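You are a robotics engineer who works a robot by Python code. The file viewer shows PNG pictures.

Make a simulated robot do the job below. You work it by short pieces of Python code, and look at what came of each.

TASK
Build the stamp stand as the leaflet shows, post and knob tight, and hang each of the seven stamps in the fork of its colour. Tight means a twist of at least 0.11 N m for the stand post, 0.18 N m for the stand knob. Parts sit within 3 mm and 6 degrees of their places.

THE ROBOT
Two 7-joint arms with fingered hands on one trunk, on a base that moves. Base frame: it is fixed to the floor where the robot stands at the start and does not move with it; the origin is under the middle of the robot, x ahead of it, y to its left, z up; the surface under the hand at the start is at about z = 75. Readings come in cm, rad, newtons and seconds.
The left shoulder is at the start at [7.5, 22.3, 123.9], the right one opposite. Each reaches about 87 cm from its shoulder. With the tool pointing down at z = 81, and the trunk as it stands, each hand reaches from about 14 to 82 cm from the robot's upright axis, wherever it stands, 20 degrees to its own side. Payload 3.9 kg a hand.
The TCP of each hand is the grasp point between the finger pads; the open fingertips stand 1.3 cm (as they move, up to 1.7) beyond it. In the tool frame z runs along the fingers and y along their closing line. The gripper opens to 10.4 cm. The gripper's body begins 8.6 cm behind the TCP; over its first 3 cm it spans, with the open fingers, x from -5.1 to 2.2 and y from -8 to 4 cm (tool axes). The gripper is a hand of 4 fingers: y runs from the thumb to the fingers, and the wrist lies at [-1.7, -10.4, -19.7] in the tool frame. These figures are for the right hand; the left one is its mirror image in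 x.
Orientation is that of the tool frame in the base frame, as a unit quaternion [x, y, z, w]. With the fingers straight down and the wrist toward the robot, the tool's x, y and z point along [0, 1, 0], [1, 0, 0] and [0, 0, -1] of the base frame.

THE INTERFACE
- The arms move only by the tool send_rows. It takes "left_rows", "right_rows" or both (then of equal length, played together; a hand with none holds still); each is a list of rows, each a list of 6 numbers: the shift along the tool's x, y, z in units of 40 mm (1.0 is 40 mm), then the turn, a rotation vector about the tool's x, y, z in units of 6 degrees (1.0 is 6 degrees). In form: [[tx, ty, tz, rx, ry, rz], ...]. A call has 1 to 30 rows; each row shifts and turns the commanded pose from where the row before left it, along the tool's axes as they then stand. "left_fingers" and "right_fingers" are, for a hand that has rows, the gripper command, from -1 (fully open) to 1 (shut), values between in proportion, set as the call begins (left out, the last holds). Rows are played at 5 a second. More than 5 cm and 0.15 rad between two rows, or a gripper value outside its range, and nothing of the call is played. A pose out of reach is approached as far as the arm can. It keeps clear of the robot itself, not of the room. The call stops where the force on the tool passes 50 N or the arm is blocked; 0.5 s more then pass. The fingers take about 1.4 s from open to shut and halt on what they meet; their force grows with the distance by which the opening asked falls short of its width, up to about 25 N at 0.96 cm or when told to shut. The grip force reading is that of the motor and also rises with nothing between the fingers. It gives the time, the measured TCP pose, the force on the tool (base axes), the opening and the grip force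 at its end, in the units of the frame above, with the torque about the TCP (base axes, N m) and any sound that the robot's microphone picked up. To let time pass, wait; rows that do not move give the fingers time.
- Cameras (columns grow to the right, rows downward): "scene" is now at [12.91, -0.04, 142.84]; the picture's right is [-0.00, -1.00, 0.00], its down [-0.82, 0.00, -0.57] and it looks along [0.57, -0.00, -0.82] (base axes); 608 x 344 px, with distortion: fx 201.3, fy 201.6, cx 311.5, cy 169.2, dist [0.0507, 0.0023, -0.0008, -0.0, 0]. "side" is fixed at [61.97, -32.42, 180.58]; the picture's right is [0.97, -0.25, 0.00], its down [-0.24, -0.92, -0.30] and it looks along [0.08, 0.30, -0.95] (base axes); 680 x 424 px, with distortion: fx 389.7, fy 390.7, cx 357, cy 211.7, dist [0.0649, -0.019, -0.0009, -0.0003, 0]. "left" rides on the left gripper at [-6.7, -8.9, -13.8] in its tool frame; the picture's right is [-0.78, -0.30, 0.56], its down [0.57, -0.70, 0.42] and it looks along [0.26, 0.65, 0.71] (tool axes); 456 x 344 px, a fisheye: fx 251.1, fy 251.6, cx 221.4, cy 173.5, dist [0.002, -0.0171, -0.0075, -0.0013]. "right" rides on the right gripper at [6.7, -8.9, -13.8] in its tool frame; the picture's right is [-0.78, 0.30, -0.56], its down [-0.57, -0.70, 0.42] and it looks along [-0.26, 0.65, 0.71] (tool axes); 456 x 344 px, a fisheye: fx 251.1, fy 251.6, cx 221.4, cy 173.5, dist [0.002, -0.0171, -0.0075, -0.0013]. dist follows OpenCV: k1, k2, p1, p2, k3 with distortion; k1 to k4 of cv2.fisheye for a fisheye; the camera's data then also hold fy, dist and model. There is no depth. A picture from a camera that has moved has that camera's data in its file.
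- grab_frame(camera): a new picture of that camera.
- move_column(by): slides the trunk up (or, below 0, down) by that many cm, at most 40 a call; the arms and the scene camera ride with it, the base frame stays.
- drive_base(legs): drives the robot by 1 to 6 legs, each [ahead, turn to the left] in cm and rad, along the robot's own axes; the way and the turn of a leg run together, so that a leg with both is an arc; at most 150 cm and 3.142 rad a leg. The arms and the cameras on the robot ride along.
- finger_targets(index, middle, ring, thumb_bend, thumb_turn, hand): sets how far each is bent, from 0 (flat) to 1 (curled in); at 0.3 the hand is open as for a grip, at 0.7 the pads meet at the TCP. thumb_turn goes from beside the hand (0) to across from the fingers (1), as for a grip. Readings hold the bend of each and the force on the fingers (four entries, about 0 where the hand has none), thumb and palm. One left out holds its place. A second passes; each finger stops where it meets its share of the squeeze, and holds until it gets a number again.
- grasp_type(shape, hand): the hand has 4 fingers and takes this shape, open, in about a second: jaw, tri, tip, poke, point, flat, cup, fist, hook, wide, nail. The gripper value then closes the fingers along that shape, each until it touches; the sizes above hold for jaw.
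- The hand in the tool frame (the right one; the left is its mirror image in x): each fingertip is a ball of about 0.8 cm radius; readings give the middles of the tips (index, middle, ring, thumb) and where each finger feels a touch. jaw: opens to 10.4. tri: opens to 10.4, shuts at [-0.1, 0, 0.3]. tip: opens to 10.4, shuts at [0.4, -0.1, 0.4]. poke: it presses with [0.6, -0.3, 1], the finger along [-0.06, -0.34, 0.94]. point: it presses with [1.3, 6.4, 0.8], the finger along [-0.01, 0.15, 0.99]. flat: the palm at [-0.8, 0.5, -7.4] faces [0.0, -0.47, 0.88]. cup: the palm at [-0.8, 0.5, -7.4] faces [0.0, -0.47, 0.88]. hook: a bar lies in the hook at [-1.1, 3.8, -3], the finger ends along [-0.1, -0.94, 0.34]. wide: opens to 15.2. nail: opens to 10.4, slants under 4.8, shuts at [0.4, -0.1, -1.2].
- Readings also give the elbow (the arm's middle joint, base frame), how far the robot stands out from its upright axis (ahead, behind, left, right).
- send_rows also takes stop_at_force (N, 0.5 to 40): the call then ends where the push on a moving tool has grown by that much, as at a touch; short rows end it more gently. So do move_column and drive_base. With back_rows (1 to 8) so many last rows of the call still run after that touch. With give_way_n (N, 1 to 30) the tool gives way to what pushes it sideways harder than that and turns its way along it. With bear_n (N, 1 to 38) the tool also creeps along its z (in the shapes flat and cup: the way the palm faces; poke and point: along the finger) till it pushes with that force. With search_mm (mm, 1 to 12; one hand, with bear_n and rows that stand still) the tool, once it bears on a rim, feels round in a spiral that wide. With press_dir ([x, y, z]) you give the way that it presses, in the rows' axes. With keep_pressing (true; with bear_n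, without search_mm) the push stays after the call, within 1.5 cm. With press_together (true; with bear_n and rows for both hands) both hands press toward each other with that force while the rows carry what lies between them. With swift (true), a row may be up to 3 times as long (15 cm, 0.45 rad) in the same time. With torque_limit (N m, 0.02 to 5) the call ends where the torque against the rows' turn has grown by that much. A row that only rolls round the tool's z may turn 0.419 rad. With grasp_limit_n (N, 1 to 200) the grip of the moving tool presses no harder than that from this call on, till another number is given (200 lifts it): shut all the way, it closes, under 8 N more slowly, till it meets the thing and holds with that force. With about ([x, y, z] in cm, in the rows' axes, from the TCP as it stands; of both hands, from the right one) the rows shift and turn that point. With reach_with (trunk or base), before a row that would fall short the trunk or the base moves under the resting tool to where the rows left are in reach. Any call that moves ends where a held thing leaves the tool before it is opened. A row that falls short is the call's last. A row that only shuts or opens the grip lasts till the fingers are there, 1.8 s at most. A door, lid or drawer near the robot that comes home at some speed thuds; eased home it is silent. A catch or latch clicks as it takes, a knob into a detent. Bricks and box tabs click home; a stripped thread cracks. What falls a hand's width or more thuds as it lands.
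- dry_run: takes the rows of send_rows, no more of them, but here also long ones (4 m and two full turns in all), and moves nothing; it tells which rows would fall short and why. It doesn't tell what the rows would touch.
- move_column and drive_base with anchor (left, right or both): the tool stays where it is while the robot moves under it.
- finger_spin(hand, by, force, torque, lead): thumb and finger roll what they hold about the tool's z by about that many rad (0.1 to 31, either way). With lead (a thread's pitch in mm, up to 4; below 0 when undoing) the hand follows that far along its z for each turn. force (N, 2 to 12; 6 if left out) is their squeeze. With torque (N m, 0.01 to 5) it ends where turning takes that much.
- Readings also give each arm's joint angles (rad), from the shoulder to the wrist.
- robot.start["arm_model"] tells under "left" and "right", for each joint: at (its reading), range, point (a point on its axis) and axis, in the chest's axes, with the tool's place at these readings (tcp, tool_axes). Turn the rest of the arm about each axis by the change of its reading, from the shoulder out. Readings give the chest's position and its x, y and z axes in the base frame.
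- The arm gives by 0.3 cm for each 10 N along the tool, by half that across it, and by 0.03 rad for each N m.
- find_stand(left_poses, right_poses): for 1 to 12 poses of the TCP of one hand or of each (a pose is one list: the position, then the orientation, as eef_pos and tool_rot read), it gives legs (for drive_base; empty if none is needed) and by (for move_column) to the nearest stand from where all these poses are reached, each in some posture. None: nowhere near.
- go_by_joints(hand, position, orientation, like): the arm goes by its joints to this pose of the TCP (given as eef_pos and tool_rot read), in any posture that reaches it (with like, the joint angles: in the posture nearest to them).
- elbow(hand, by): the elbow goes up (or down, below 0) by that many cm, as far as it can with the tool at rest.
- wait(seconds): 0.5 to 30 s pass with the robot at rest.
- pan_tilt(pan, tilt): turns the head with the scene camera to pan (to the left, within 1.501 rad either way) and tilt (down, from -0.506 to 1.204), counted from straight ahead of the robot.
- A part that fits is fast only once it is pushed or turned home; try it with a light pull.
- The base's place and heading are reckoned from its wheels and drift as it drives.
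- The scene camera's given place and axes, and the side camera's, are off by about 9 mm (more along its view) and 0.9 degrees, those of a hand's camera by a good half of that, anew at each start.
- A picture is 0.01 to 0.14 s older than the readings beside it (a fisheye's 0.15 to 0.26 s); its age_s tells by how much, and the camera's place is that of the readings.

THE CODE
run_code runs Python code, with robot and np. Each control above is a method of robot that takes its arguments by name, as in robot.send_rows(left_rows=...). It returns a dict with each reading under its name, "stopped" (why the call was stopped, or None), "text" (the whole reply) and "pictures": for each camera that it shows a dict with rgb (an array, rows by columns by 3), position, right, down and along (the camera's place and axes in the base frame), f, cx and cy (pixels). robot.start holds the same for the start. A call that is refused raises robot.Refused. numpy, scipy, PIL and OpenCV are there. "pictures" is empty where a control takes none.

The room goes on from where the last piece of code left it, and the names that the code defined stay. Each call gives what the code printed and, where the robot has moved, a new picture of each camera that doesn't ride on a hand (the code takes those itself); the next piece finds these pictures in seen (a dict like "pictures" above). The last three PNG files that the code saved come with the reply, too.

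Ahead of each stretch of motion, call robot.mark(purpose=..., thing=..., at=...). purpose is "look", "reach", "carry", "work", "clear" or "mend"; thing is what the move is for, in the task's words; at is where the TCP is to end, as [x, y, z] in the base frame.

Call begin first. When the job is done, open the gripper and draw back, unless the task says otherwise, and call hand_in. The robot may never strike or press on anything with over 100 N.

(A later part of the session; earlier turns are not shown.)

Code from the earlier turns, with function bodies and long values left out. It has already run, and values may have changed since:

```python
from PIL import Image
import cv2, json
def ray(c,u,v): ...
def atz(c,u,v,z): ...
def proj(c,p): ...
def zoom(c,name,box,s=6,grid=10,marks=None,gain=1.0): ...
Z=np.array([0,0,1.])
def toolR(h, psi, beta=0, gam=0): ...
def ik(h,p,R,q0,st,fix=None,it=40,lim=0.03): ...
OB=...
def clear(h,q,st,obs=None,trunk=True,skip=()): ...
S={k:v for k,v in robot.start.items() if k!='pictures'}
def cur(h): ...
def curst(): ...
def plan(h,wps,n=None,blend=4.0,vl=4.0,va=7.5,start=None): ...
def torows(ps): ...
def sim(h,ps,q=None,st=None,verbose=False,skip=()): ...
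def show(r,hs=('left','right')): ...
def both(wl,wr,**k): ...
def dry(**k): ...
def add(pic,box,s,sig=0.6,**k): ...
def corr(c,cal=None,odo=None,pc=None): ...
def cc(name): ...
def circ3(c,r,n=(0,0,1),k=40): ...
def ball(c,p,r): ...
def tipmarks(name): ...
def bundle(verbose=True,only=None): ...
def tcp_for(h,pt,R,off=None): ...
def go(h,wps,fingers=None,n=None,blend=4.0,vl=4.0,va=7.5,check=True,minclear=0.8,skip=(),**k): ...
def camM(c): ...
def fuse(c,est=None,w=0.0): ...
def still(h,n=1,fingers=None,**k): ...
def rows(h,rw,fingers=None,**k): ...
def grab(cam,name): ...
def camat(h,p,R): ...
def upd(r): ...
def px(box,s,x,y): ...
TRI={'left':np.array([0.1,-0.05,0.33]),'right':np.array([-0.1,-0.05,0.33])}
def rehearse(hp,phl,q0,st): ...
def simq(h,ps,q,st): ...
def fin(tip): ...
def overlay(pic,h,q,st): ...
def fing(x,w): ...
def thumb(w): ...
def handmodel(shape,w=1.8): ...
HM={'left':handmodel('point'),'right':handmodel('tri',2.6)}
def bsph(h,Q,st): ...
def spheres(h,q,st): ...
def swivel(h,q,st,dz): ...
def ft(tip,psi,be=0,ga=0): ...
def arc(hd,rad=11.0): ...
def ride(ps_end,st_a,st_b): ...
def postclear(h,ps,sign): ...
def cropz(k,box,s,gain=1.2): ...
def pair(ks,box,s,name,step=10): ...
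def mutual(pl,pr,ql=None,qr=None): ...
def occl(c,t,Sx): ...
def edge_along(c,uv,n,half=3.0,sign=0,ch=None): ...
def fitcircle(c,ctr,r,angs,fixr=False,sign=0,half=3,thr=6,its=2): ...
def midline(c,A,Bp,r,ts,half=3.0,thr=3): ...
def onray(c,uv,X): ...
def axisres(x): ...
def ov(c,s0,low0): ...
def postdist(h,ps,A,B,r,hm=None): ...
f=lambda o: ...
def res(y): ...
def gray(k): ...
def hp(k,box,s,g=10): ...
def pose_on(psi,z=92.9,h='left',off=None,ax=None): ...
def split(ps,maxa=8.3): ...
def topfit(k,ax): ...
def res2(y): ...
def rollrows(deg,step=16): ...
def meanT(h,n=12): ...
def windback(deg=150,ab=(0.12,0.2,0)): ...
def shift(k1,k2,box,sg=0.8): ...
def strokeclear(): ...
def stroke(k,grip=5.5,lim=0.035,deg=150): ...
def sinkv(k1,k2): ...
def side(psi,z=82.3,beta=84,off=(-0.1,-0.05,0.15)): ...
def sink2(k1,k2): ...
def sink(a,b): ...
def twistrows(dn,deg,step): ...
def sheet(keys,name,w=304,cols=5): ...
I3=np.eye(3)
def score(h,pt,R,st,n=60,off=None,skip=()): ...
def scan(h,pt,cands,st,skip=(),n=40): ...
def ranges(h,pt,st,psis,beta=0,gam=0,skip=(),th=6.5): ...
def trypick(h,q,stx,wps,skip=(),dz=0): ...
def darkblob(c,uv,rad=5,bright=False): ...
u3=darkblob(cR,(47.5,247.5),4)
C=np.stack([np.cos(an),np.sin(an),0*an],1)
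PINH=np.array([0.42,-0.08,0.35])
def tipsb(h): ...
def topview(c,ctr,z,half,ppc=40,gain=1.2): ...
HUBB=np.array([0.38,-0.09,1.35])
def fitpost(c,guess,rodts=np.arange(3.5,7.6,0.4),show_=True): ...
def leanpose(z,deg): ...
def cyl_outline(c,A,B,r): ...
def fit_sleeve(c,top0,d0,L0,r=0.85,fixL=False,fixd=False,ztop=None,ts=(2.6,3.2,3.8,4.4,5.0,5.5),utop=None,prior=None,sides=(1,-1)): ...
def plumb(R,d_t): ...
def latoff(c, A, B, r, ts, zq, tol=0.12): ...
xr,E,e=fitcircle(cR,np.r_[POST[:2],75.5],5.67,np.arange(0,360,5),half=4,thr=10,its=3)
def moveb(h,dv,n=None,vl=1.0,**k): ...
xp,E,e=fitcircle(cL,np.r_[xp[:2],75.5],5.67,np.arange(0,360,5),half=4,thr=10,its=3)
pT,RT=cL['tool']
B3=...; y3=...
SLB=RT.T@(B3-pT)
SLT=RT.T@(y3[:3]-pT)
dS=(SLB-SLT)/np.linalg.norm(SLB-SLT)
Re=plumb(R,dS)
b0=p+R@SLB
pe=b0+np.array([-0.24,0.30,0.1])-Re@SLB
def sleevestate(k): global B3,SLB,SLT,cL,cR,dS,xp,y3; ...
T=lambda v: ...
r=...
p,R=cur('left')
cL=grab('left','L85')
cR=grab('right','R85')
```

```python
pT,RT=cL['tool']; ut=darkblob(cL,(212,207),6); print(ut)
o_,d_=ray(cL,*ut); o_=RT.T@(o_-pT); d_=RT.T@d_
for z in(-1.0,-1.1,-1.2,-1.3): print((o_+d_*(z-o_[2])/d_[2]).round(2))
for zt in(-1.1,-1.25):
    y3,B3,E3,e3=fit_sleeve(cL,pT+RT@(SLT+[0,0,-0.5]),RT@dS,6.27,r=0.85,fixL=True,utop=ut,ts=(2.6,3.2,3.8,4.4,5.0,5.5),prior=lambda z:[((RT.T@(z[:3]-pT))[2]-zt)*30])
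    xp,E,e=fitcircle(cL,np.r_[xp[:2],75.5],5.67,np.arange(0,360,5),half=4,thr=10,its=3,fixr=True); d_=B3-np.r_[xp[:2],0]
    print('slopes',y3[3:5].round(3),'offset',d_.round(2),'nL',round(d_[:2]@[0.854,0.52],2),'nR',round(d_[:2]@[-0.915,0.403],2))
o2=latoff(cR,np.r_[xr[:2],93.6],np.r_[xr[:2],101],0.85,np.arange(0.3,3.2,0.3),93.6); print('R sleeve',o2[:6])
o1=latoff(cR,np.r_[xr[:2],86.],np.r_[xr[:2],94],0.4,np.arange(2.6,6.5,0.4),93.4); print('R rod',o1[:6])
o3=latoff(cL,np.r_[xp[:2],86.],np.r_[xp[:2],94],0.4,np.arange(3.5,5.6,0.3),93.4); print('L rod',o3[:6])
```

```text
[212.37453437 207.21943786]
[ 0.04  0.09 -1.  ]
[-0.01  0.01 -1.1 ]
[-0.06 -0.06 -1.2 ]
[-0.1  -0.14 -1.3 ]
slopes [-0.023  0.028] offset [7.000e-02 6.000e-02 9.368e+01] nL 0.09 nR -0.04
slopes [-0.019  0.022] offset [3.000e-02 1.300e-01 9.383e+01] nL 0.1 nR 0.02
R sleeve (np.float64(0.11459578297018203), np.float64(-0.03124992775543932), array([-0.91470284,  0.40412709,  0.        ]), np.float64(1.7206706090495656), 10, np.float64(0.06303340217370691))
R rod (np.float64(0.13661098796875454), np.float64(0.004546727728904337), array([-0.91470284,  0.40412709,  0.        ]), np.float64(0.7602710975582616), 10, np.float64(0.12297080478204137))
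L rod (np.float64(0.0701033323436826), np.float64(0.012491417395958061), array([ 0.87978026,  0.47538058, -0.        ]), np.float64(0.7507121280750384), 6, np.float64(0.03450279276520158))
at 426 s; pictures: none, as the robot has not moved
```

```python
p,R=cur('left')
r=rows('left',[T([-0.07,0.06,0]),T([-0.07,0.06,0])]+[[0]*6]*7,bear_n=2.5,press_dir=[float(v) for v in R.T@(-Z)])
cL=grab('left','L86'); cR=grab('right','R86')
pair(['R85','R86'],(0,130,90,230),7,'a.png'); pair(['L85','L86'],(190,180,300,270),6,'b.png')
```

```text
t 427.5 stopped None
left [ 50.82 -35.98  98.5 ] psi -92.1 z [-0.046  0.015 -0.999] F [-0.3, -0.5, 2.7] T [-0.02, 0.04, -0.01] w 0.89 gf 8.4 ff [5.0, 4.4, 0.1, 0.1, 7.3, 0.0]
   q [ 1.639  0.065 -1.48   1.173  1.78  -0.744 -0.136] elb [43.28, 7.34, 125.55] (-1.3, 'post', 'hand20') chest z 124.27
   left_mean force : [-0.15, 0.04, 1.86]
   left_touch : [[-0.37, 0.7, 0.31], [0.69, 0.42, 0.34], None, [-0.09, -0.85, 0.35]]
   right_mean force : [0.23, -0.06, 0.02]
   left joints allow a turn about the tool's z of : [0.349, -1.047]
   tips [[-0.74, 1.14, 0.18], [1.11, 0.79, 0.39], [3.03, -0.4, -6.45], [0.01, -1.54, 0.34]]
at 428 s; pictures: scene, side, a.png, b.png
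```

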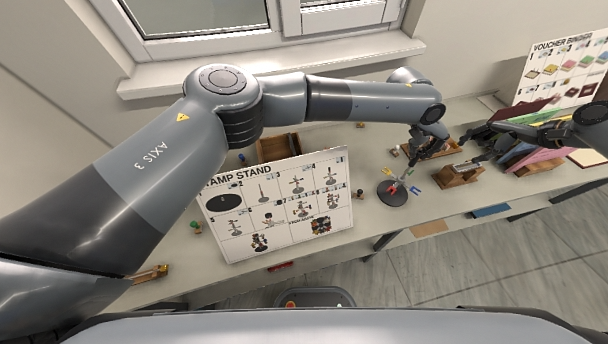

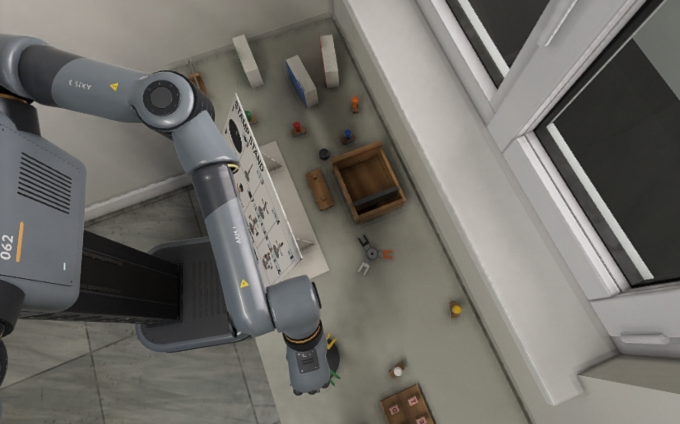

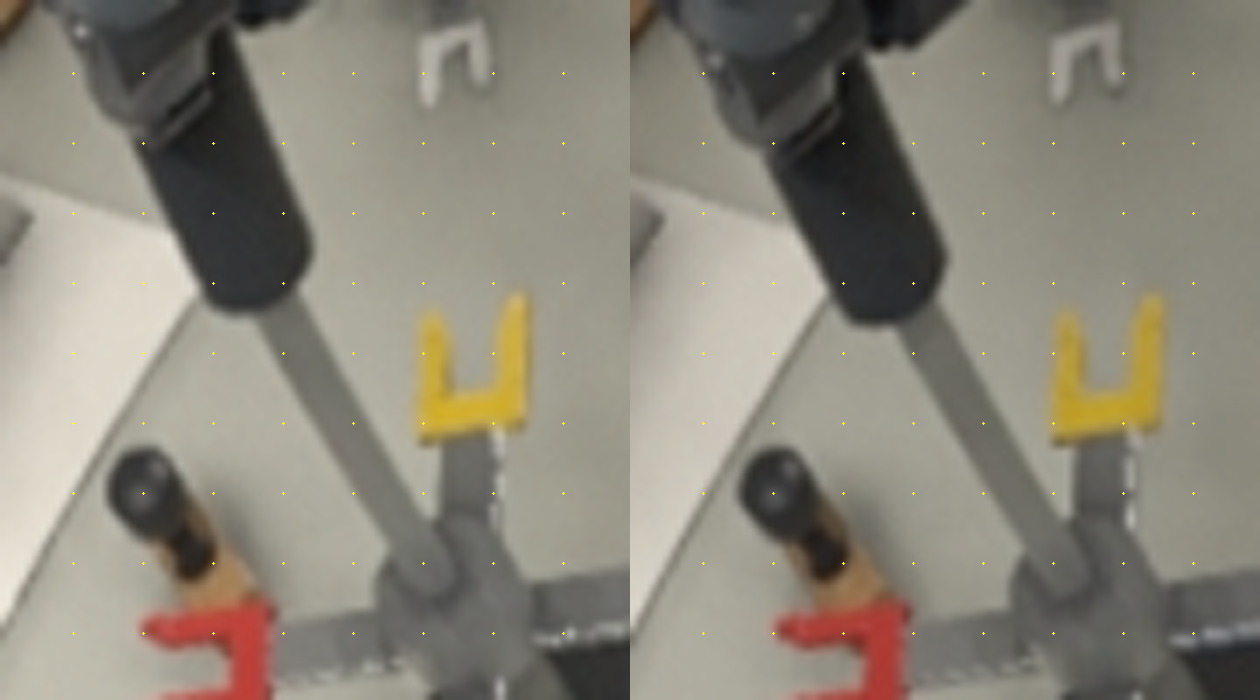

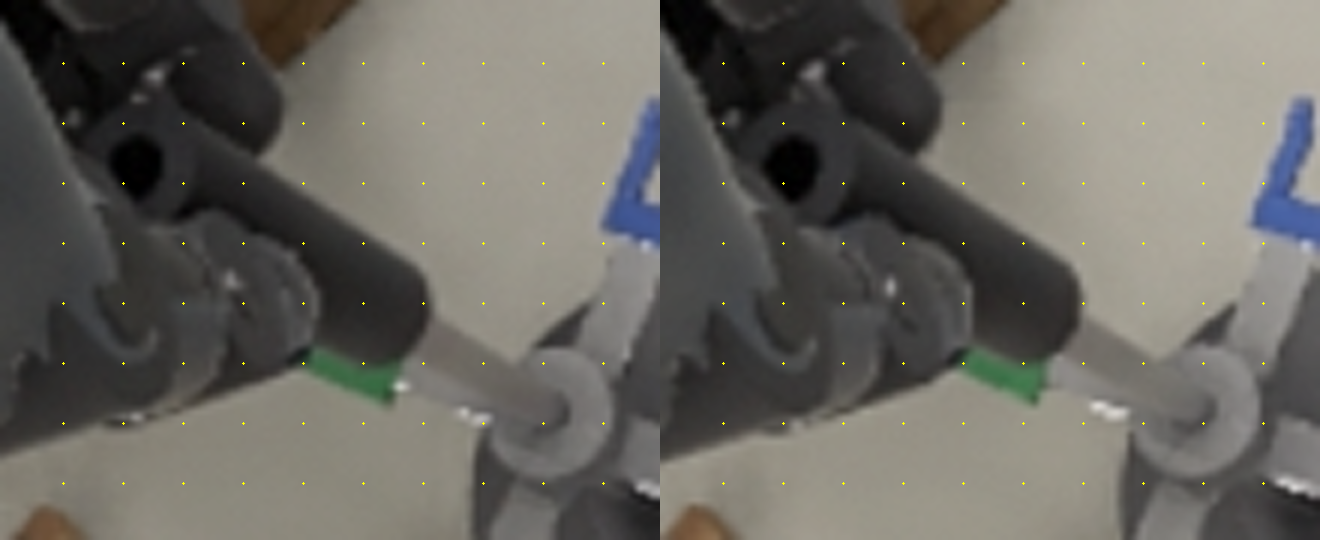

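```python
p,R=cur('left'); pts=[np.zeros(2)]
for i,a in enumerate(np.radians(np.arange(205,205+450,45))): pts.append(min(0.22,0.12+0.04*i)*np.array([np.cos(a),np.sin(a)]))
pts.append(np.array([-0.04,-0.02]))
rw=[T(np.r_[b-a,0]) for a,b in zip(pts[:-1],pts[1:])]
r=rows('left',rw,bear_n=1.5,press_dir=[float(v) for v in R.T@(-Z)])
cL=grab('left','L87'); cR=grab('right','R87')
pair(['R86','R87'],(0,130,90,230),7,'a.png'); pair(['L86','L87'],(190,180,300,270),6,'b.png')
```

```text
t 430.2 stopped None
left [ 50.87 -35.83  98.24] psi -92.1 z [-0.046  0.015 -0.999] F [0.0, 0.5, -0.1] T [-0.02, -0.01, -0.01] w 0.82 gf 5.9 ff [4.1, 3.2, 0.1, 0.1, 5.0, 0.0]
   q [ 1.632  0.065 -1.48   1.176  1.77  -0.742 -0.134] elb [43.45, 7.1, 125.28] (-1.3, 'post', 'hand20') chest z 124.27
   left_touch : [[-0.33, 0.63, 0.45], [0.68, 0.56, 0.35], None, [-0.03, -0.85, 0.28]]
   left joints allow a turn about the tool's z of : [0.349, -1.047]
   tips [[-0.84, 1.13, 0.38], [1.0, 0.95, 0.47], [3.03, -0.4, -6.45], [0.01, -1.54, 0.34]]
at 430 s; pictures: scene, side, a.png, b.png
```

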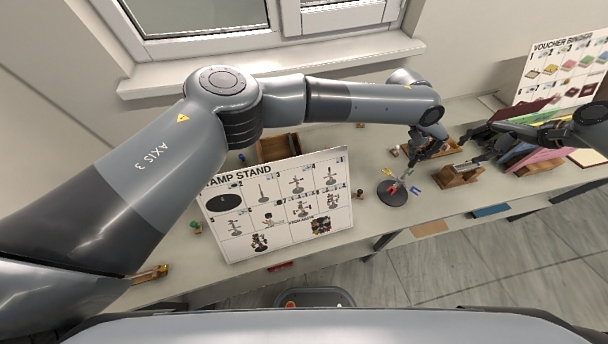

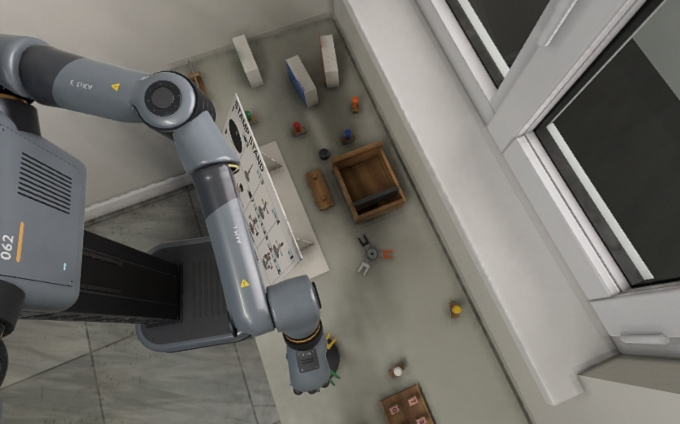

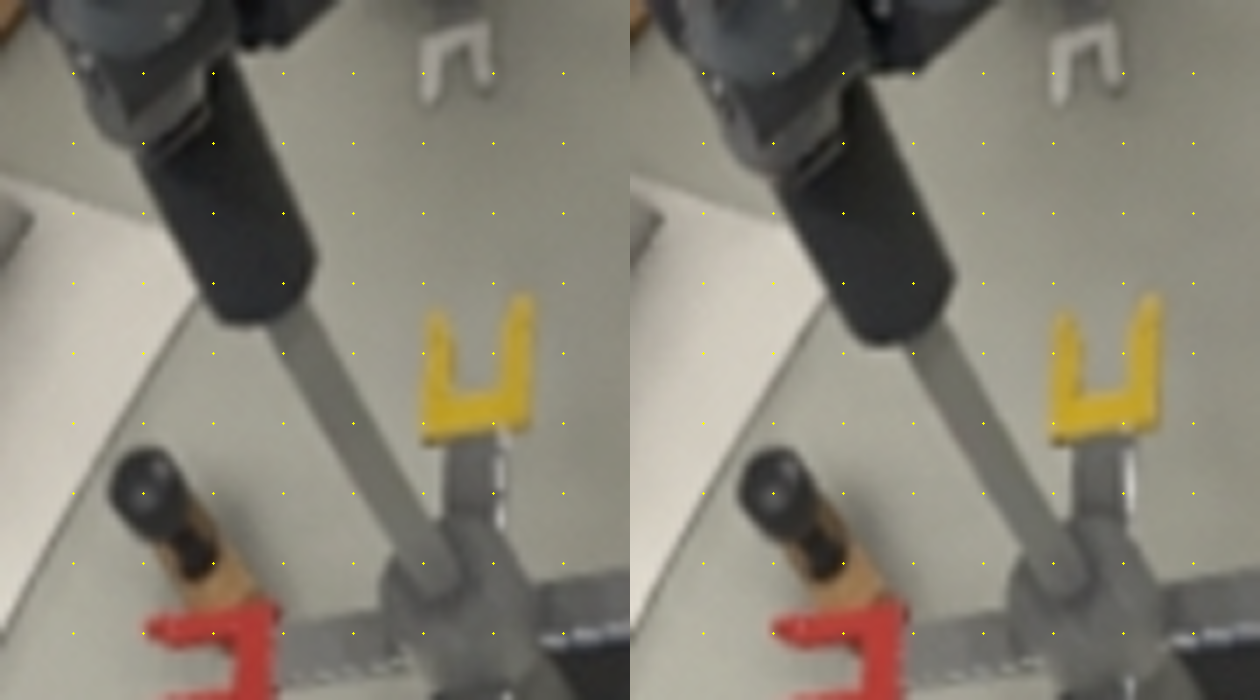

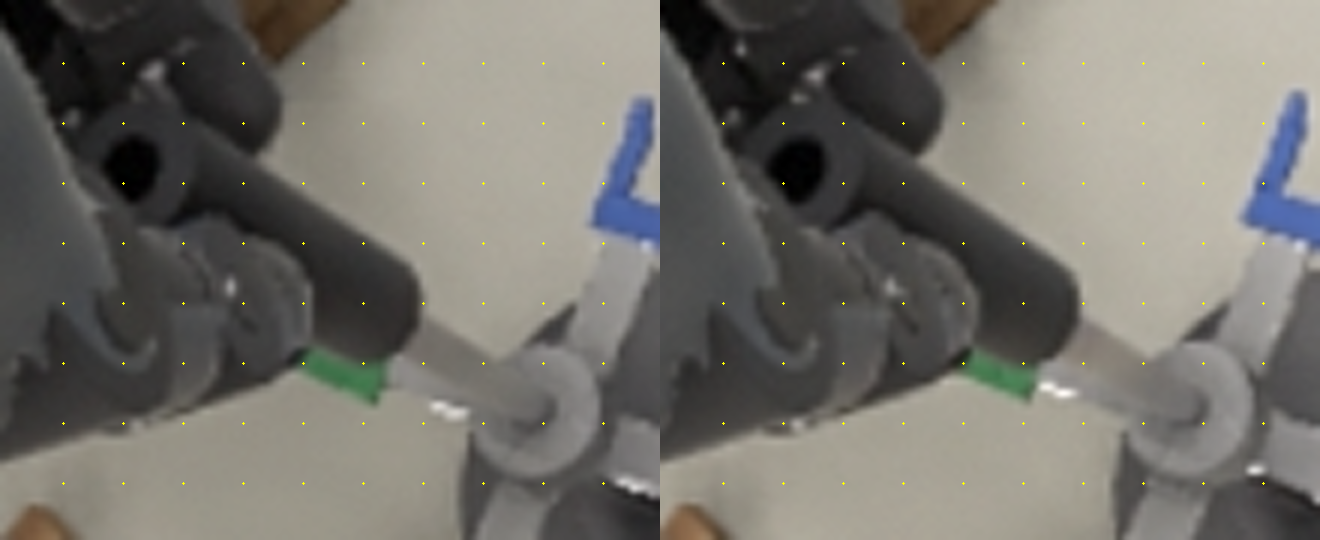

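```python
p,R=cur('left')
r=rows('left',[T([0,0,-0.2]),T([0,0,-0.35])]+[T([0,0,-0.5])]*13,stop_at_force=5)
if not r['stopped']:
    p,R=cur('left'); r=still('left',9,bear_n=3.0,press_dir=[float(v) for v in R.T@(-Z)])
cL=grab('left','L88'); cR=grab('right','R88')
zoom(cR,'a.png',(0,130,130,290),6,gain=1.4); zoom(cL,'b.png',(180,170,330,290),6,gain=1.4)
```

```text
t 433.7 stopped None
left [ 50.88 -35.97  90.93] psi -92.0 z [-0.046  0.017 -0.999] F [0.1, 0.1, 0.2] T [0.0, -0.03, 0.02] w 0.68 gf 5.3 ff [3.2, 3.5, 0.1, 0.0, 4.7, 0.1]
   q [ 1.518 -0.035 -1.546  1.049  1.742 -0.668 -0.209] elb [42.15, 5.4, 121.43] (-1.3, 'post', 'hand19') chest z 124.38
   left_touch : [[-0.44, 0.7, 0.41], [0.73, 0.42, 0.43], None, [-0.01, -0.97, 0.24]]
   left joints allow a turn about the tool's z of : [0.175, 0.0]
   tips [[-0.84, 1.13, 0.38], [1.08, 0.78, 0.39], [3.03, -0.4, -6.45], [0.04, -1.61, 0.29]]
t 435.7 stopped None
left [ 50.7  -35.76  90.82] psi -92.2 z [-0.048  0.015 -0.999] F [-0.1, -0.1, 2.2] T [-0.01, -0.02, -0.01] w 0.81 gf 8.0 ff [5.2, 5.1, 0.0, 0.0, 7.4, 0.0]
   q [ 1.511 -0.037 -1.548  1.044  1.737 -0.667 -0.215] elb [42.17, 5.71, 121.03] (-1.3, 'post', 'hand19') chest z 124.38
   left_mean force : [0.19, -0.17, 2.09]
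   left_touch : [[-0.41, 0.7, 0.31], [0.72, 0.37, 0.54], None, [0.16, -0.94, 0.34]]
   right_mean force : [0.07, -0.09, -0.08]
   left joints allow a turn about the tool's z of : [0.175, 0.0]
   tips [[-0.84, 1.13, 0.38], [1.08, 0.78, 0.39], [3.03, -0.4, -6.45], [0.11, -1.54, 0.32]]
at 436 s; pictures: scene, side, a.png, b.png
```

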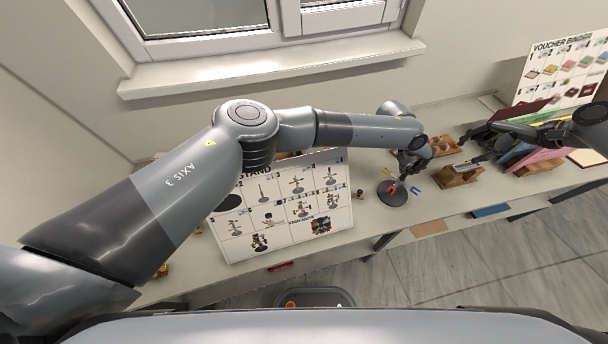

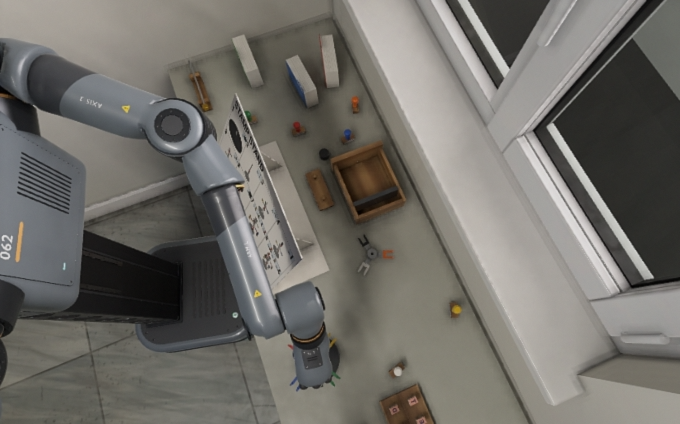

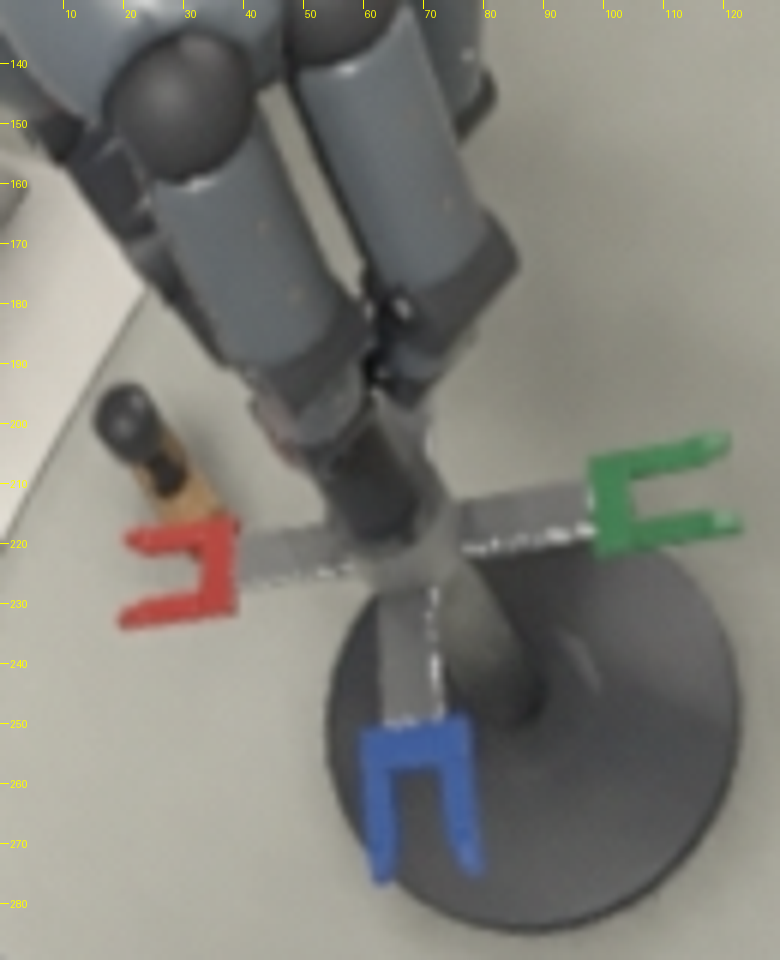

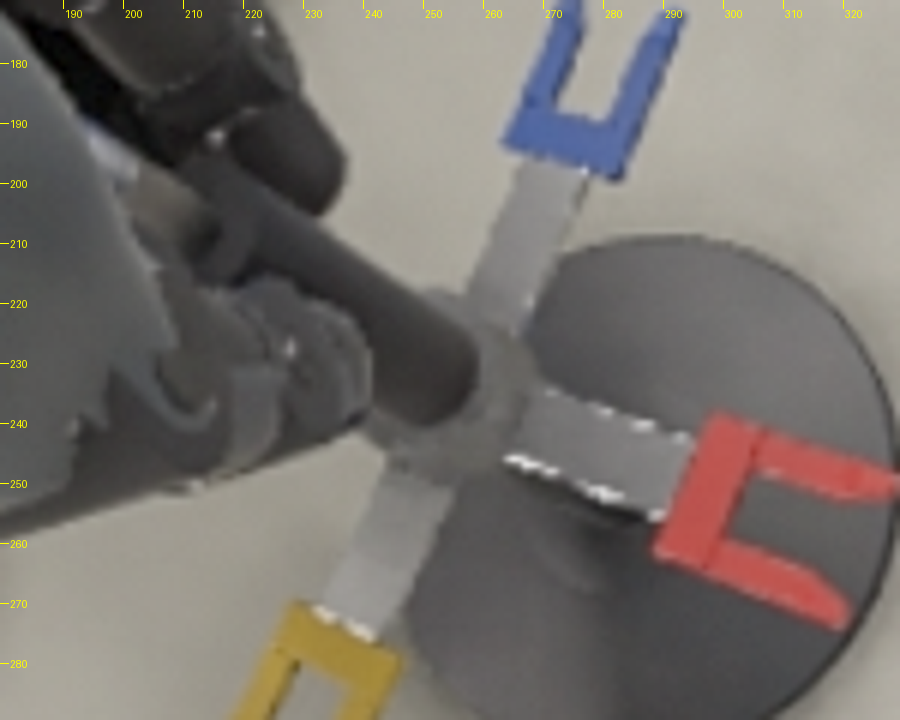

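```python
H3=atz(cc('R68'),*u3,76.6); print(H3)
OB['post']=(np.array([50.8,-35.85,85.2]),np.array([0.85,0.85,9.6]),I3)
HM['left']=handmodel('tri',4.4); HM['right']=handmodel('tip',4.4)
stx=curst(); print(stx)
for dz in(0,-5):
    st=(stx[0],stx[1],stx[2],stx[3]+dz); print('dz',dz)
    for h,cands,off in(('right',[(2,0),(2,12),(2,20),(20,15),(35,0),(45,0),(62,0),(62,0,15),(62,-10)],PINH),('left',[(-75,0),(-92,0),(-135,0),(-75,-12),(-92,-15),(-135,-15),(-92,0,10)],TRI['left'])):
        for c_ in cands:
            s_=score(h,[H3[0],H3[1],76.1],toolR(h,*c_),st,80,off=off); print('  ',h,c_,s_[0],None if s_[1] is None else (s_[1].round(2),s_[2],s_[3]))
```

```text
[ 70.90508722 -13.83529273  76.6       ]
(5.54, -0.56, np.float64(-0.11113209165315932), 124.38)
dz 0
   right (2, 0) 5.7 (array([ 1.33,  0.5 , -2.13,  1.2 ,  0.57, -0.47,  1.83]), (0.2, 'leaflet', 'fore'), np.float64(0.44))
   right (2, 12) 9.5 (array([ 1.31,  0.54, -2.2 ,  1.12,  0.22, -0.18,  2.29]), (4.2, 'leaflet', 'wrist'), np.float64(0.37))
   right (2, 20) 9.4 (array([ 1.04,  0.63, -1.72,  1.16,  0.59, -0.23,  1.56]), (3.9, 'leaflet', 'fore'), np.float64(0.81))
   right (20, 15) 8.2 (array([ 1.06,  0.57, -1.58,  1.09,  1.42, -0.31,  0.41]), (2.7, 'leaflet', 'fore'), np.float64(0.74))
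   right (35, 0) 8.5 (array([ 1.36,  0.49, -2.2 ,  1.11,  1.06, -0.02,  0.92]), (3.0, 'leaflet', 'fore'), np.float64(0.37))
   right (45, 0) 7.3 (array([ 1.03,  0.52, -1.41,  1.04,  1.5 , -0.49, -0.27]), (1.8, 'leaflet', 'fore'), np.float64(0.69))
   right (62, 0) 9.2 (array([ 1.12,  0.37, -1.39,  0.7 ,  2.03, -0.7 , -1.02]), (3.7, 'drawer', 'hand16'), np.float64(0.35))
   right (62, 0, 15) 9.5 (array([ 0.95,  0.42, -1.06,  0.71,  2.1 , -0.73, -1.36]), (4.2, 'drawer', 'hand17'), np.float64(0.36))
   right (62, -10) 7.2 (array([ 1.31,  0.48, -1.88,  1.  ,  2.25, -0.3 , -0.91]), (1.7, 'leaflet', 'fore'), np.float64(0.61))
   left (-75, 0) -99 None
   left (-92, 0) -99 None
   left (-135, 0) -99 None
   left (-75, -12) 4.9 (array([ 1.28,  0.21, -1.85,  0.87,  1.73, -0.27, -0.37]), (-0.6, 'leaflet', 'fore'), np.float64(0.52))
   left (-92, -15) 6.4 (array([ 1.33,  0.06, -1.91,  0.51,  2.65, -0.51, -1.45]), (2.8, 'drawer', 'hand17'), np.float64(0.16))
   left (-135, -15) -99 None
   left (-92, 0, 10) -99 None
dz -5
   right (2, 0) 5.8 (array([ 1.52,  0.55, -2.25,  1.37,  0.62, -0.46,  1.93]), (0.7, 'leaflet', 'fore'), np.float64(0.31))
   right (2, 12) 9.5 (array([ 1.4 ,  0.66, -2.13,  1.33,  0.45, -0.28,  2.03]), (4.2, 'leaflet', 'wrist'), np.float64(0.43))
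   right (2, 20) 8.7 (array([ 1.15,  0.74, -1.75,  1.34,  0.64, -0.3 ,  1.59]), (3.2, 'post', 'fore'), np.float64(0.82))
   right (20, 15) 8.9 (array([ 1.33,  0.66, -1.92,  1.28,  1.45, -0.17,  0.71]), (3.4, 'leaflet', 'fore'), np.float64(0.64))
   right (35, 0) 9.1 (array([ 1.49,  0.57, -2.25,  1.26,  0.89, -0.02,  1.15]), (4.4, 'leaflet', 'fore'), np.float64(0.31))
   right (45, 0) 7.8 (array([ 0.95,  0.59, -1.19,  1.21,  1.28, -0.66, -0.17]), (2.3, 'leaflet', 'fore'), np.float64(0.86))
   right (62, 0) 9.2 (array([ 1.24,  0.54, -1.54,  0.97,  2.09, -0.64, -0.86]), (3.7, 'drawer', 'hand16'), np.float64(0.62))
   right (62, 0, 15) 9.5 (array([ 0.67,  0.18, -0.2 ,  1.  ,  1.11, -1.11, -1.12]), (4.2, 'drawer', 'hand17'), np.float64(0.58))
   right (62, -10) 7.3 (array([ 0.94,  0.59, -1.17,  1.23,  1.32, -0.67, -0.55]), (1.8, 'leaflet', 'fore'), np.float64(0.88))
   left (-75, 0) 7.0 (array([ 1.29,  0.24, -1.55,  0.76,  2.  , -0.62, -0.71]), (1.5, 'leaflet', 'fore'), np.float64(0.41))
   left (-92, 0) -99 None
   left (-135, 0) -99 None
   left (-75, -12) 5.6 (array([ 1.68,  0.01, -2.52,  0.76, -2.77, -0.31, -1.37]), (3.2, 'drawer', 'hand17'), np.float64(0.04))
   left (-92, -15) 5.1 (array([ 1.6 ,  0.05, -2.41,  0.65, -2.83, -0.5 , -1.69]), (2.8, 'drawer', 'hand17'), np.float64(0.03))
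   left (-135, -15) -99 None
   left (-92, 0, 10) -99 None
at 436 s; pictures: none, as the robot has not moved
```

```python
def colormask(im,name):
    hsv=cv2.cvtColor(im,cv2.COLOR_RGB2HSV).astype(float); H_,S_,V_=hsv[...,0]*2,hsv[...,1]/255,hsv[...,2]/255
    return {'red':((H_<12)|(H_>345))&(S_>0.42),'yellow':(H_>38)&(H_<62)&(S_>0.5),'green':(H_>100)&(H_<165)&(S_>0.3),'blue':(H_>200)&(H_<245)&(S_>0.35),
            'orange':(H_>12)&(H_<32)&(S_>0.6)&(V_>0.5),'white':(S_<0.12)&(V_>0.72),'black':(V_<0.25)}[name]
def forkaz(c,ctr,z,names,rmin=3.9,rmax=7.3):
    ppc=25; im=topview(c,ctr,z,8,ppc,1.0); n=im.shape[0]; g=(np.arange(n)-n/2+0.5)/ppc; Xr,Yr=np.meshgrid(g,g); X=-Yr; Y=-Xr; rr=np.hypot(X,Y); out={}
    for nm in names:
        m=colormask(im,nm)&(rr>rmin)&(rr<rmax)
        if m.sum()>100: out[nm]=(round(float(np.degrees(np.arctan2(Y[m].mean(),X[m].mean()))%360),1),round(float(np.hypot(X[m].mean(),Y[m].mean())),2),round(m.sum()/ppc**2,2))
    return out
xp,E,e=fitcircle(cL,np.r_[xp[:2],75.5],5.67,np.arange(0,360,5),half=4,thr=10,its=3,fixr=True)
print(forkaz(cL,xp[:2],84.3,['red','yellow','blue'])); print(forkaz(cR,xr[:2],84.3,['red','yellow','blue','green']))
print(forkaz(cc('R68'),H3,75.25,['black','orange','white']))
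pl,Rl=cur('left'); pr,Rr=cur('right'); ql=np.array(S['left_joint angles']); qr=np.array(S['right_joint angles'])
for psi,be in((58,0),(2,14)):
  for dz in(0,6):
    R3=toolR('right',psi,be); p3=tcp_for('right',[H3[0],H3[1],76.0],R3,PINH)
    wr=[(np.array([64,-45,101]),toolR('right',psi*0.5,be*0.5+10)),(np.array([70,-26,97]),R3),(p3+[0,-1,8],R3),(p3,R3)]
    q3,txt=trypick('right',qr,stx,wr,('table',),dz); print(psi,be,dz,txt,q3.round(2))
    Rp=toolR('right',psi-20,be); pp=np.array([50.8,-35.85,97.2])-Rp@HUBB
    q5,txt=trypick('right',q3,stx,[(p3+[0,-1,9],R3),(np.array([64,-26,98.5]),toolR('right',psi-10,be)),(pp,Rp),(pp-[0,0,5.2],Rp)],('table','post')); print('     place',txt,q5.round(2))
```

```text
{'red': (125.9, 5.2, np.float64(4.94)), 'yellow': (36.7, 5.34, np.float64(4.07)), 'blue': (218.2, 5.16, np.float64(3.79))}
{'red': (125.9, 5.3, np.float64(4.68)), 'blue': (216.3, 5.15, np.float64(5.71)), 'green': (308.2, 5.12, np.float64(4.06))}
{'black': (105.3, 4.8, np.float64(1.97)), 'orange': (345.9, 4.61, np.float64(1.48)), 'white': (224.5, 4.69, np.float64(0.8))}
58 0 0 (2.7, 'leaflet', 'fore') margin (0.71, 2) err 0.0 q4min 0.81 elb [ 35. -29. 108.] [ 0.88  0.31 -0.84  0.81  1.35 -0.84 -0.83]
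     place (2.9, 'leaflet', 'fore') margin (0.37, 4) err 0.0 q4min 0.91 elb [ 10. -52. 118.] [ 0.    1.36 -0.24  2.13  1.4  -0.86 -0.23]
58 0 6 (2.8, 'leaflet', 'fore') margin (0.74, 2) err 0.0 q4min 0.81 elb [ 35. -30. 109.] [ 0.9   0.34 -0.92  0.81  1.43 -0.81 -0.82]
     place (3.1, 'leaflet', 'fore') margin (0.35, 4) err 0.0 q4min 0.92 elb [ 11. -53. 123.] [ 0.14  1.55 -0.45  2.14  1.51 -0.68 -0.21]
2 14 0 (-0.8, 'leaflet', 'fore') margin (0.79, 4) err 0.0 q4min 1.16 elb [ 30. -34. 105.] [ 0.67  0.44 -0.97  1.16  0.54 -0.65  0.84]
     place (-1.2, 'leaflet', 'fore') margin (0.19, 4) err 0.0 q4min 1.24 elb [  6. -51. 116.] [-0.21  1.32 -0.25  2.28  0.61 -0.86  1.19]
2 14 6 (-0.7, 'leaflet', 'fore') margin (0.78, 4) err 0.0 q4min 1.17 elb [ 30. -34. 106.] [ 0.71  0.49 -1.08  1.17  0.57 -0.61  0.93]
     place (-1.1, 'leaflet', 'fore') margin (0.19, 4) err 0.0 q4min 1.24 elb [  8. -52. 123.] [-0.1   1.58 -0.45  2.28  0.56 -0.69  1.44]
at 436 s; pictures: none, as the robot has not moved
```

```python
R3=toolR('right',62,0); p3=tcp_for('right',[H3[0],H3[1],76.0],R3,PINH)
RK=toolR('left',-140,-5); KN=np.array([65.4,18.0,76.2]); pK=tcp_for('left',KN,RK,TRI['left'])
wl=[(pl+[0,0,7.5],Rl),(np.array([58,-23,105]),toolR('left',-98)),(np.array([65,-4,103]),toolR('left',-115)),(np.array([66,13,96]),toolR('left',-135,-4)),(pK+[-0.3,0.3,12],RK)]
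wr=[(np.array([64,-46,100.5]),toolR('right',30,12)),(np.array([70,-27,96]),toolR('right',58,2)),(p3+[0,-1.5,9],R3),(p3+[0,0,3.8],R3)]
a_=plan('left',wl,vl=3.8,va=7,blend=3); a_=[a_[0]]*2+a_; b_=plan('right',wr,vl=3.4,va=7,blend=4); n=max(len(a_),len(b_)+8); b_=[b_[0]]*(n-len(b_))+b_; a_=a_+[a_[-1]]*(n-len(a_)); print(n)
q1=sim('left',a_,skip=('post',)); q2=sim('right',b_+[(p3,R3)],skip=('table',)); mutual(a_,b_)
print(postdist('left',a_[:8],np.array([50.8,-35.85,84]),np.array([50.8,-35.85,94.7]),0.85))
sim('left',[a_[-1],(pK+[0,0,6],RK),(pK,RK)],q1,skip=('table','knob'))
```

```text
27
left sim: rows 26 maxerr 0.0 worst (0.6, 'sill', 'wrist') at 21 end q [ 1.09  0.93 -1.21  1.16  2.1  -1.52 -2.02] elb [ 41.  35. 120.] minmargin (0.36, 2)
right sim: rows 27 maxerr 0.01 worst (2.8, 'leaflet', 'fore') at 26 end q [ 0.91  0.28 -0.81  0.71  1.41 -0.89 -0.97] elb [ 35. -28. 109.] minmargin (0.68, 2)
mutual (10.9, 3, 'hand15', 'hand17')
[(1.59, 11), (1.59, 11), (1.59, 11), (1.78, 11), (3.81, 16), (4.67, 14), (5.62, 14), (7.9, 14)]
left sim: rows 2 maxerr 0.0 worst (0.1, 'drawer', 'hand10') at 1 end q [ 1.02  0.56 -1.23  0.59  2.01 -1.49 -2.31] elb [ 42.  26. 113.] minmargin (0.51, 6)
at 436 s; pictures: none, as the robot has not moved
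```

```python
RK=toolR('left',-118,0); pK=tcp_for('left',KN,RK,TRI['left'])
wl=[(pl+[0,0,7.5],Rl),(np.array([58,-23,105]),toolR('left',-98)),(np.array([63.5,-4,103]),toolR('left',-106)),(np.array([64.5,13,95]),toolR('left',-115)),(pK+[-0.5,0.3,10],RK)]
a_=plan('left',wl,vl=3.8,va=7,blend=3); a_=[a_[0]]*2+a_; b_=plan('right',wr,vl=3.4,va=7,blend=4); n=max(len(a_),len(b_)+8); b_=[b_[0]]*(n-len(b_))+b_; a_=a_+[a_[-1]]*(n-len(a_)); print(n)
q=np.array(S['left_joint angles']); w=(99,)
for p_,R_ in a_[1:]:
    q,e=ik('left',p_,R_,q,stx); w=min(w,clear('left',q,stx,skip=('post',)))
print(w); mutual(a_,b_)
assert w[0]>2.5
robot.mark(purpose='reach',thing='three-fork star',at=[float(v) for v in p3])
r=upd(robot.send_rows(left_rows=torows(a_),right_rows=torows(b_),left_fingers=0.15,right_fingers=0.15)); show(r)
cL=grab('left','L89'); cR=grab('right','R89')
Image.fromarray(np.hstack([cL['rgb'],cR['rgb']])).resize((1824,688),Image.BICUBIC).save('a.png')
```

```text
27
(2.1, 'sill', 'wrist')
mutual (11.0, 3, 'hand15', 'hand17')
Traceback (most recent call last):
  File "code168", line 8, in <module>
    assert w[0]>2.5
           ^^^^^^^^
AssertionError
at 436 s; pictures: none, as the robot has not moved
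```

```python
RK=toolR('left',-108,0); pK=tcp_for('left',KN,RK,TRI['left'])
wl=[(pl+[0,0,7.5],Rl),(np.array([58,-23,105]),toolR('left',-98)),(np.array([63.5,-4,103]),toolR('left',-103)),(np.array([64.5,13,95]),toolR('left',-107)),(pK+[-0.5,0.3,10],RK)]
a_=plan('left',wl,vl=3.8,va=7,blend=3); a_=[a_[0]]*2+a_; n=max(len(a_),len(b_)); a_=a_+[a_[-1]]*(n-len(a_)); print(n,len(b_))
q=np.array(S['left_joint angles']); w=(99,)
for p_,R_ in a_[1:]:
    q,e=ik('left',p_,R_,q,stx); w=min(w,clear('left',q,stx,skip=('post',)))
print(w); mutual(a_,b_)
assert w[0]>2.5 and len(a_)==len(b_)
robot.mark(purpose='reach',thing='three-fork star',at=[float(v) for v in p3])
r=upd(robot.send_rows(left_rows=torows(a_),right_rows=torows(b_),left_fingers=0.15,right_fingers=0.15)); show(r)
cL=grab('left','L89'); cR=grab('right','R89')
Image.fromarray(np.hstack([cL['rgb'],cR['rgb']])).resize((1824,688),Image.BICUBIC).save('a.png')
```

```text
27 27
(3.5, 'sill', 'wrist')
mutual (11.0, 3, 'hand15', 'hand17')
t 442.6 stopped None
left [64.72 18.34 86.36] psi -107.8 z [ 0.001  0.006 -1.   ] F [-0.5, 0.8, -0.3] T [-0.01, 0.0, 0.02] w 4.39 gf 0.1 ff [0.0, 0.0, 0.0, 0.0, 0.0, 0.1]
   q [ 1.037  1.065 -1.26   1.33   2.168 -1.168 -1.545] elb [39.05, 38.15, 120.51] (3.6, 'sill', 'wrist') chest z 124.44
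right [ 71.59 -14.09  80.04] psi 61.8 z [-0.003 -0.003 -1.   ] F [-0.4, 0.5, -0.6] T [0.0, -0.03, 0.0] w 4.39 gf 0.1 ff [0.0, 0.0, 0.1, 0.0, 0.0, 0.1]
   q [ 0.883  0.374 -0.81   0.93   1.344 -0.944 -0.813] elb [35.05, -31.11, 108.85] (4.0, 'drawer', 'hand17') chest z 124.44
   left joints allow a turn about the tool's z of : [1.92, -0.873]
   right joints allow a turn about the tool's z of : [2.269, -0.175]
at 443 s; pictures: scene, side, a.png
```

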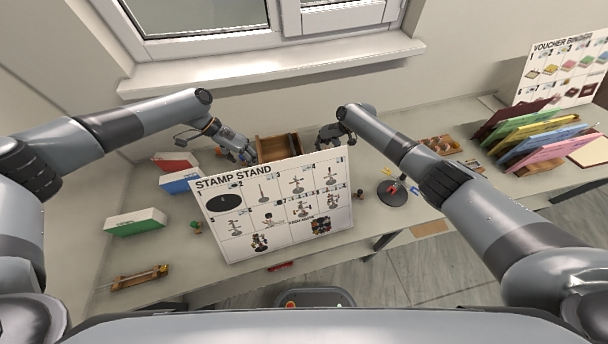

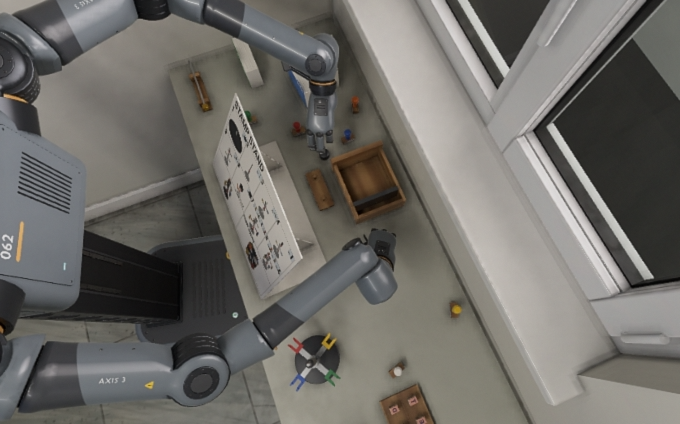

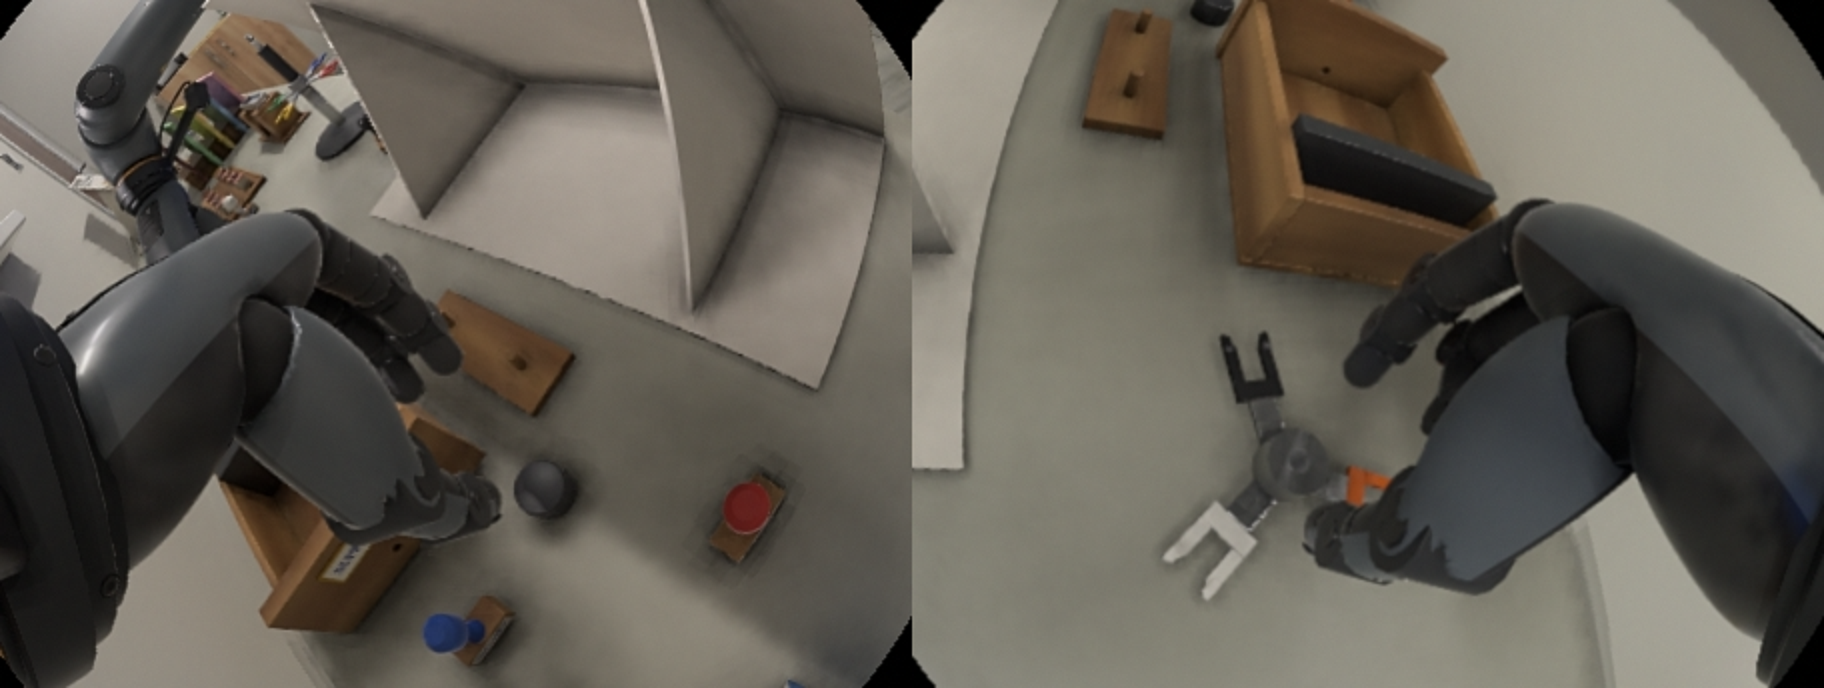

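```python
uv=proj(cR,H3); print(uv)
x3,E,e=fitcircle(cR,np.r_[H3[:2],76.6],1.3,np.arange(0,360,10),half=4,thr=4,its=3,fixr=True); print(x3,e,len(E))
b=(int(uv[0])-80,int(uv[1])-75,int(uv[0])+70,int(uv[1])+75)
zoom(cR,'a.png',b,6,marks=np.vstack([proj(cR,np.r_[x3[:2],76.6]+1.3*C),proj(cR,np.r_[x3[:2],76.6])[None]]),gain=1.3)
Image.fromarray(topview(cR,x3[:2],75.25,7.5,50)).save('b.png')
zoom(cL,'c.png',(190,195,310,290),8,gain=1.6,marks=proj(cL,np.array([[65.4,18,76.9],[66.45,13.3,82.1]])))
```

```text
[193.55616332 228.92749979]
[ 70.8632526  -13.91237295   1.3       ] 0.012572516523279287 29
at 443 s; pictures: a.png, b.png, c.png
```

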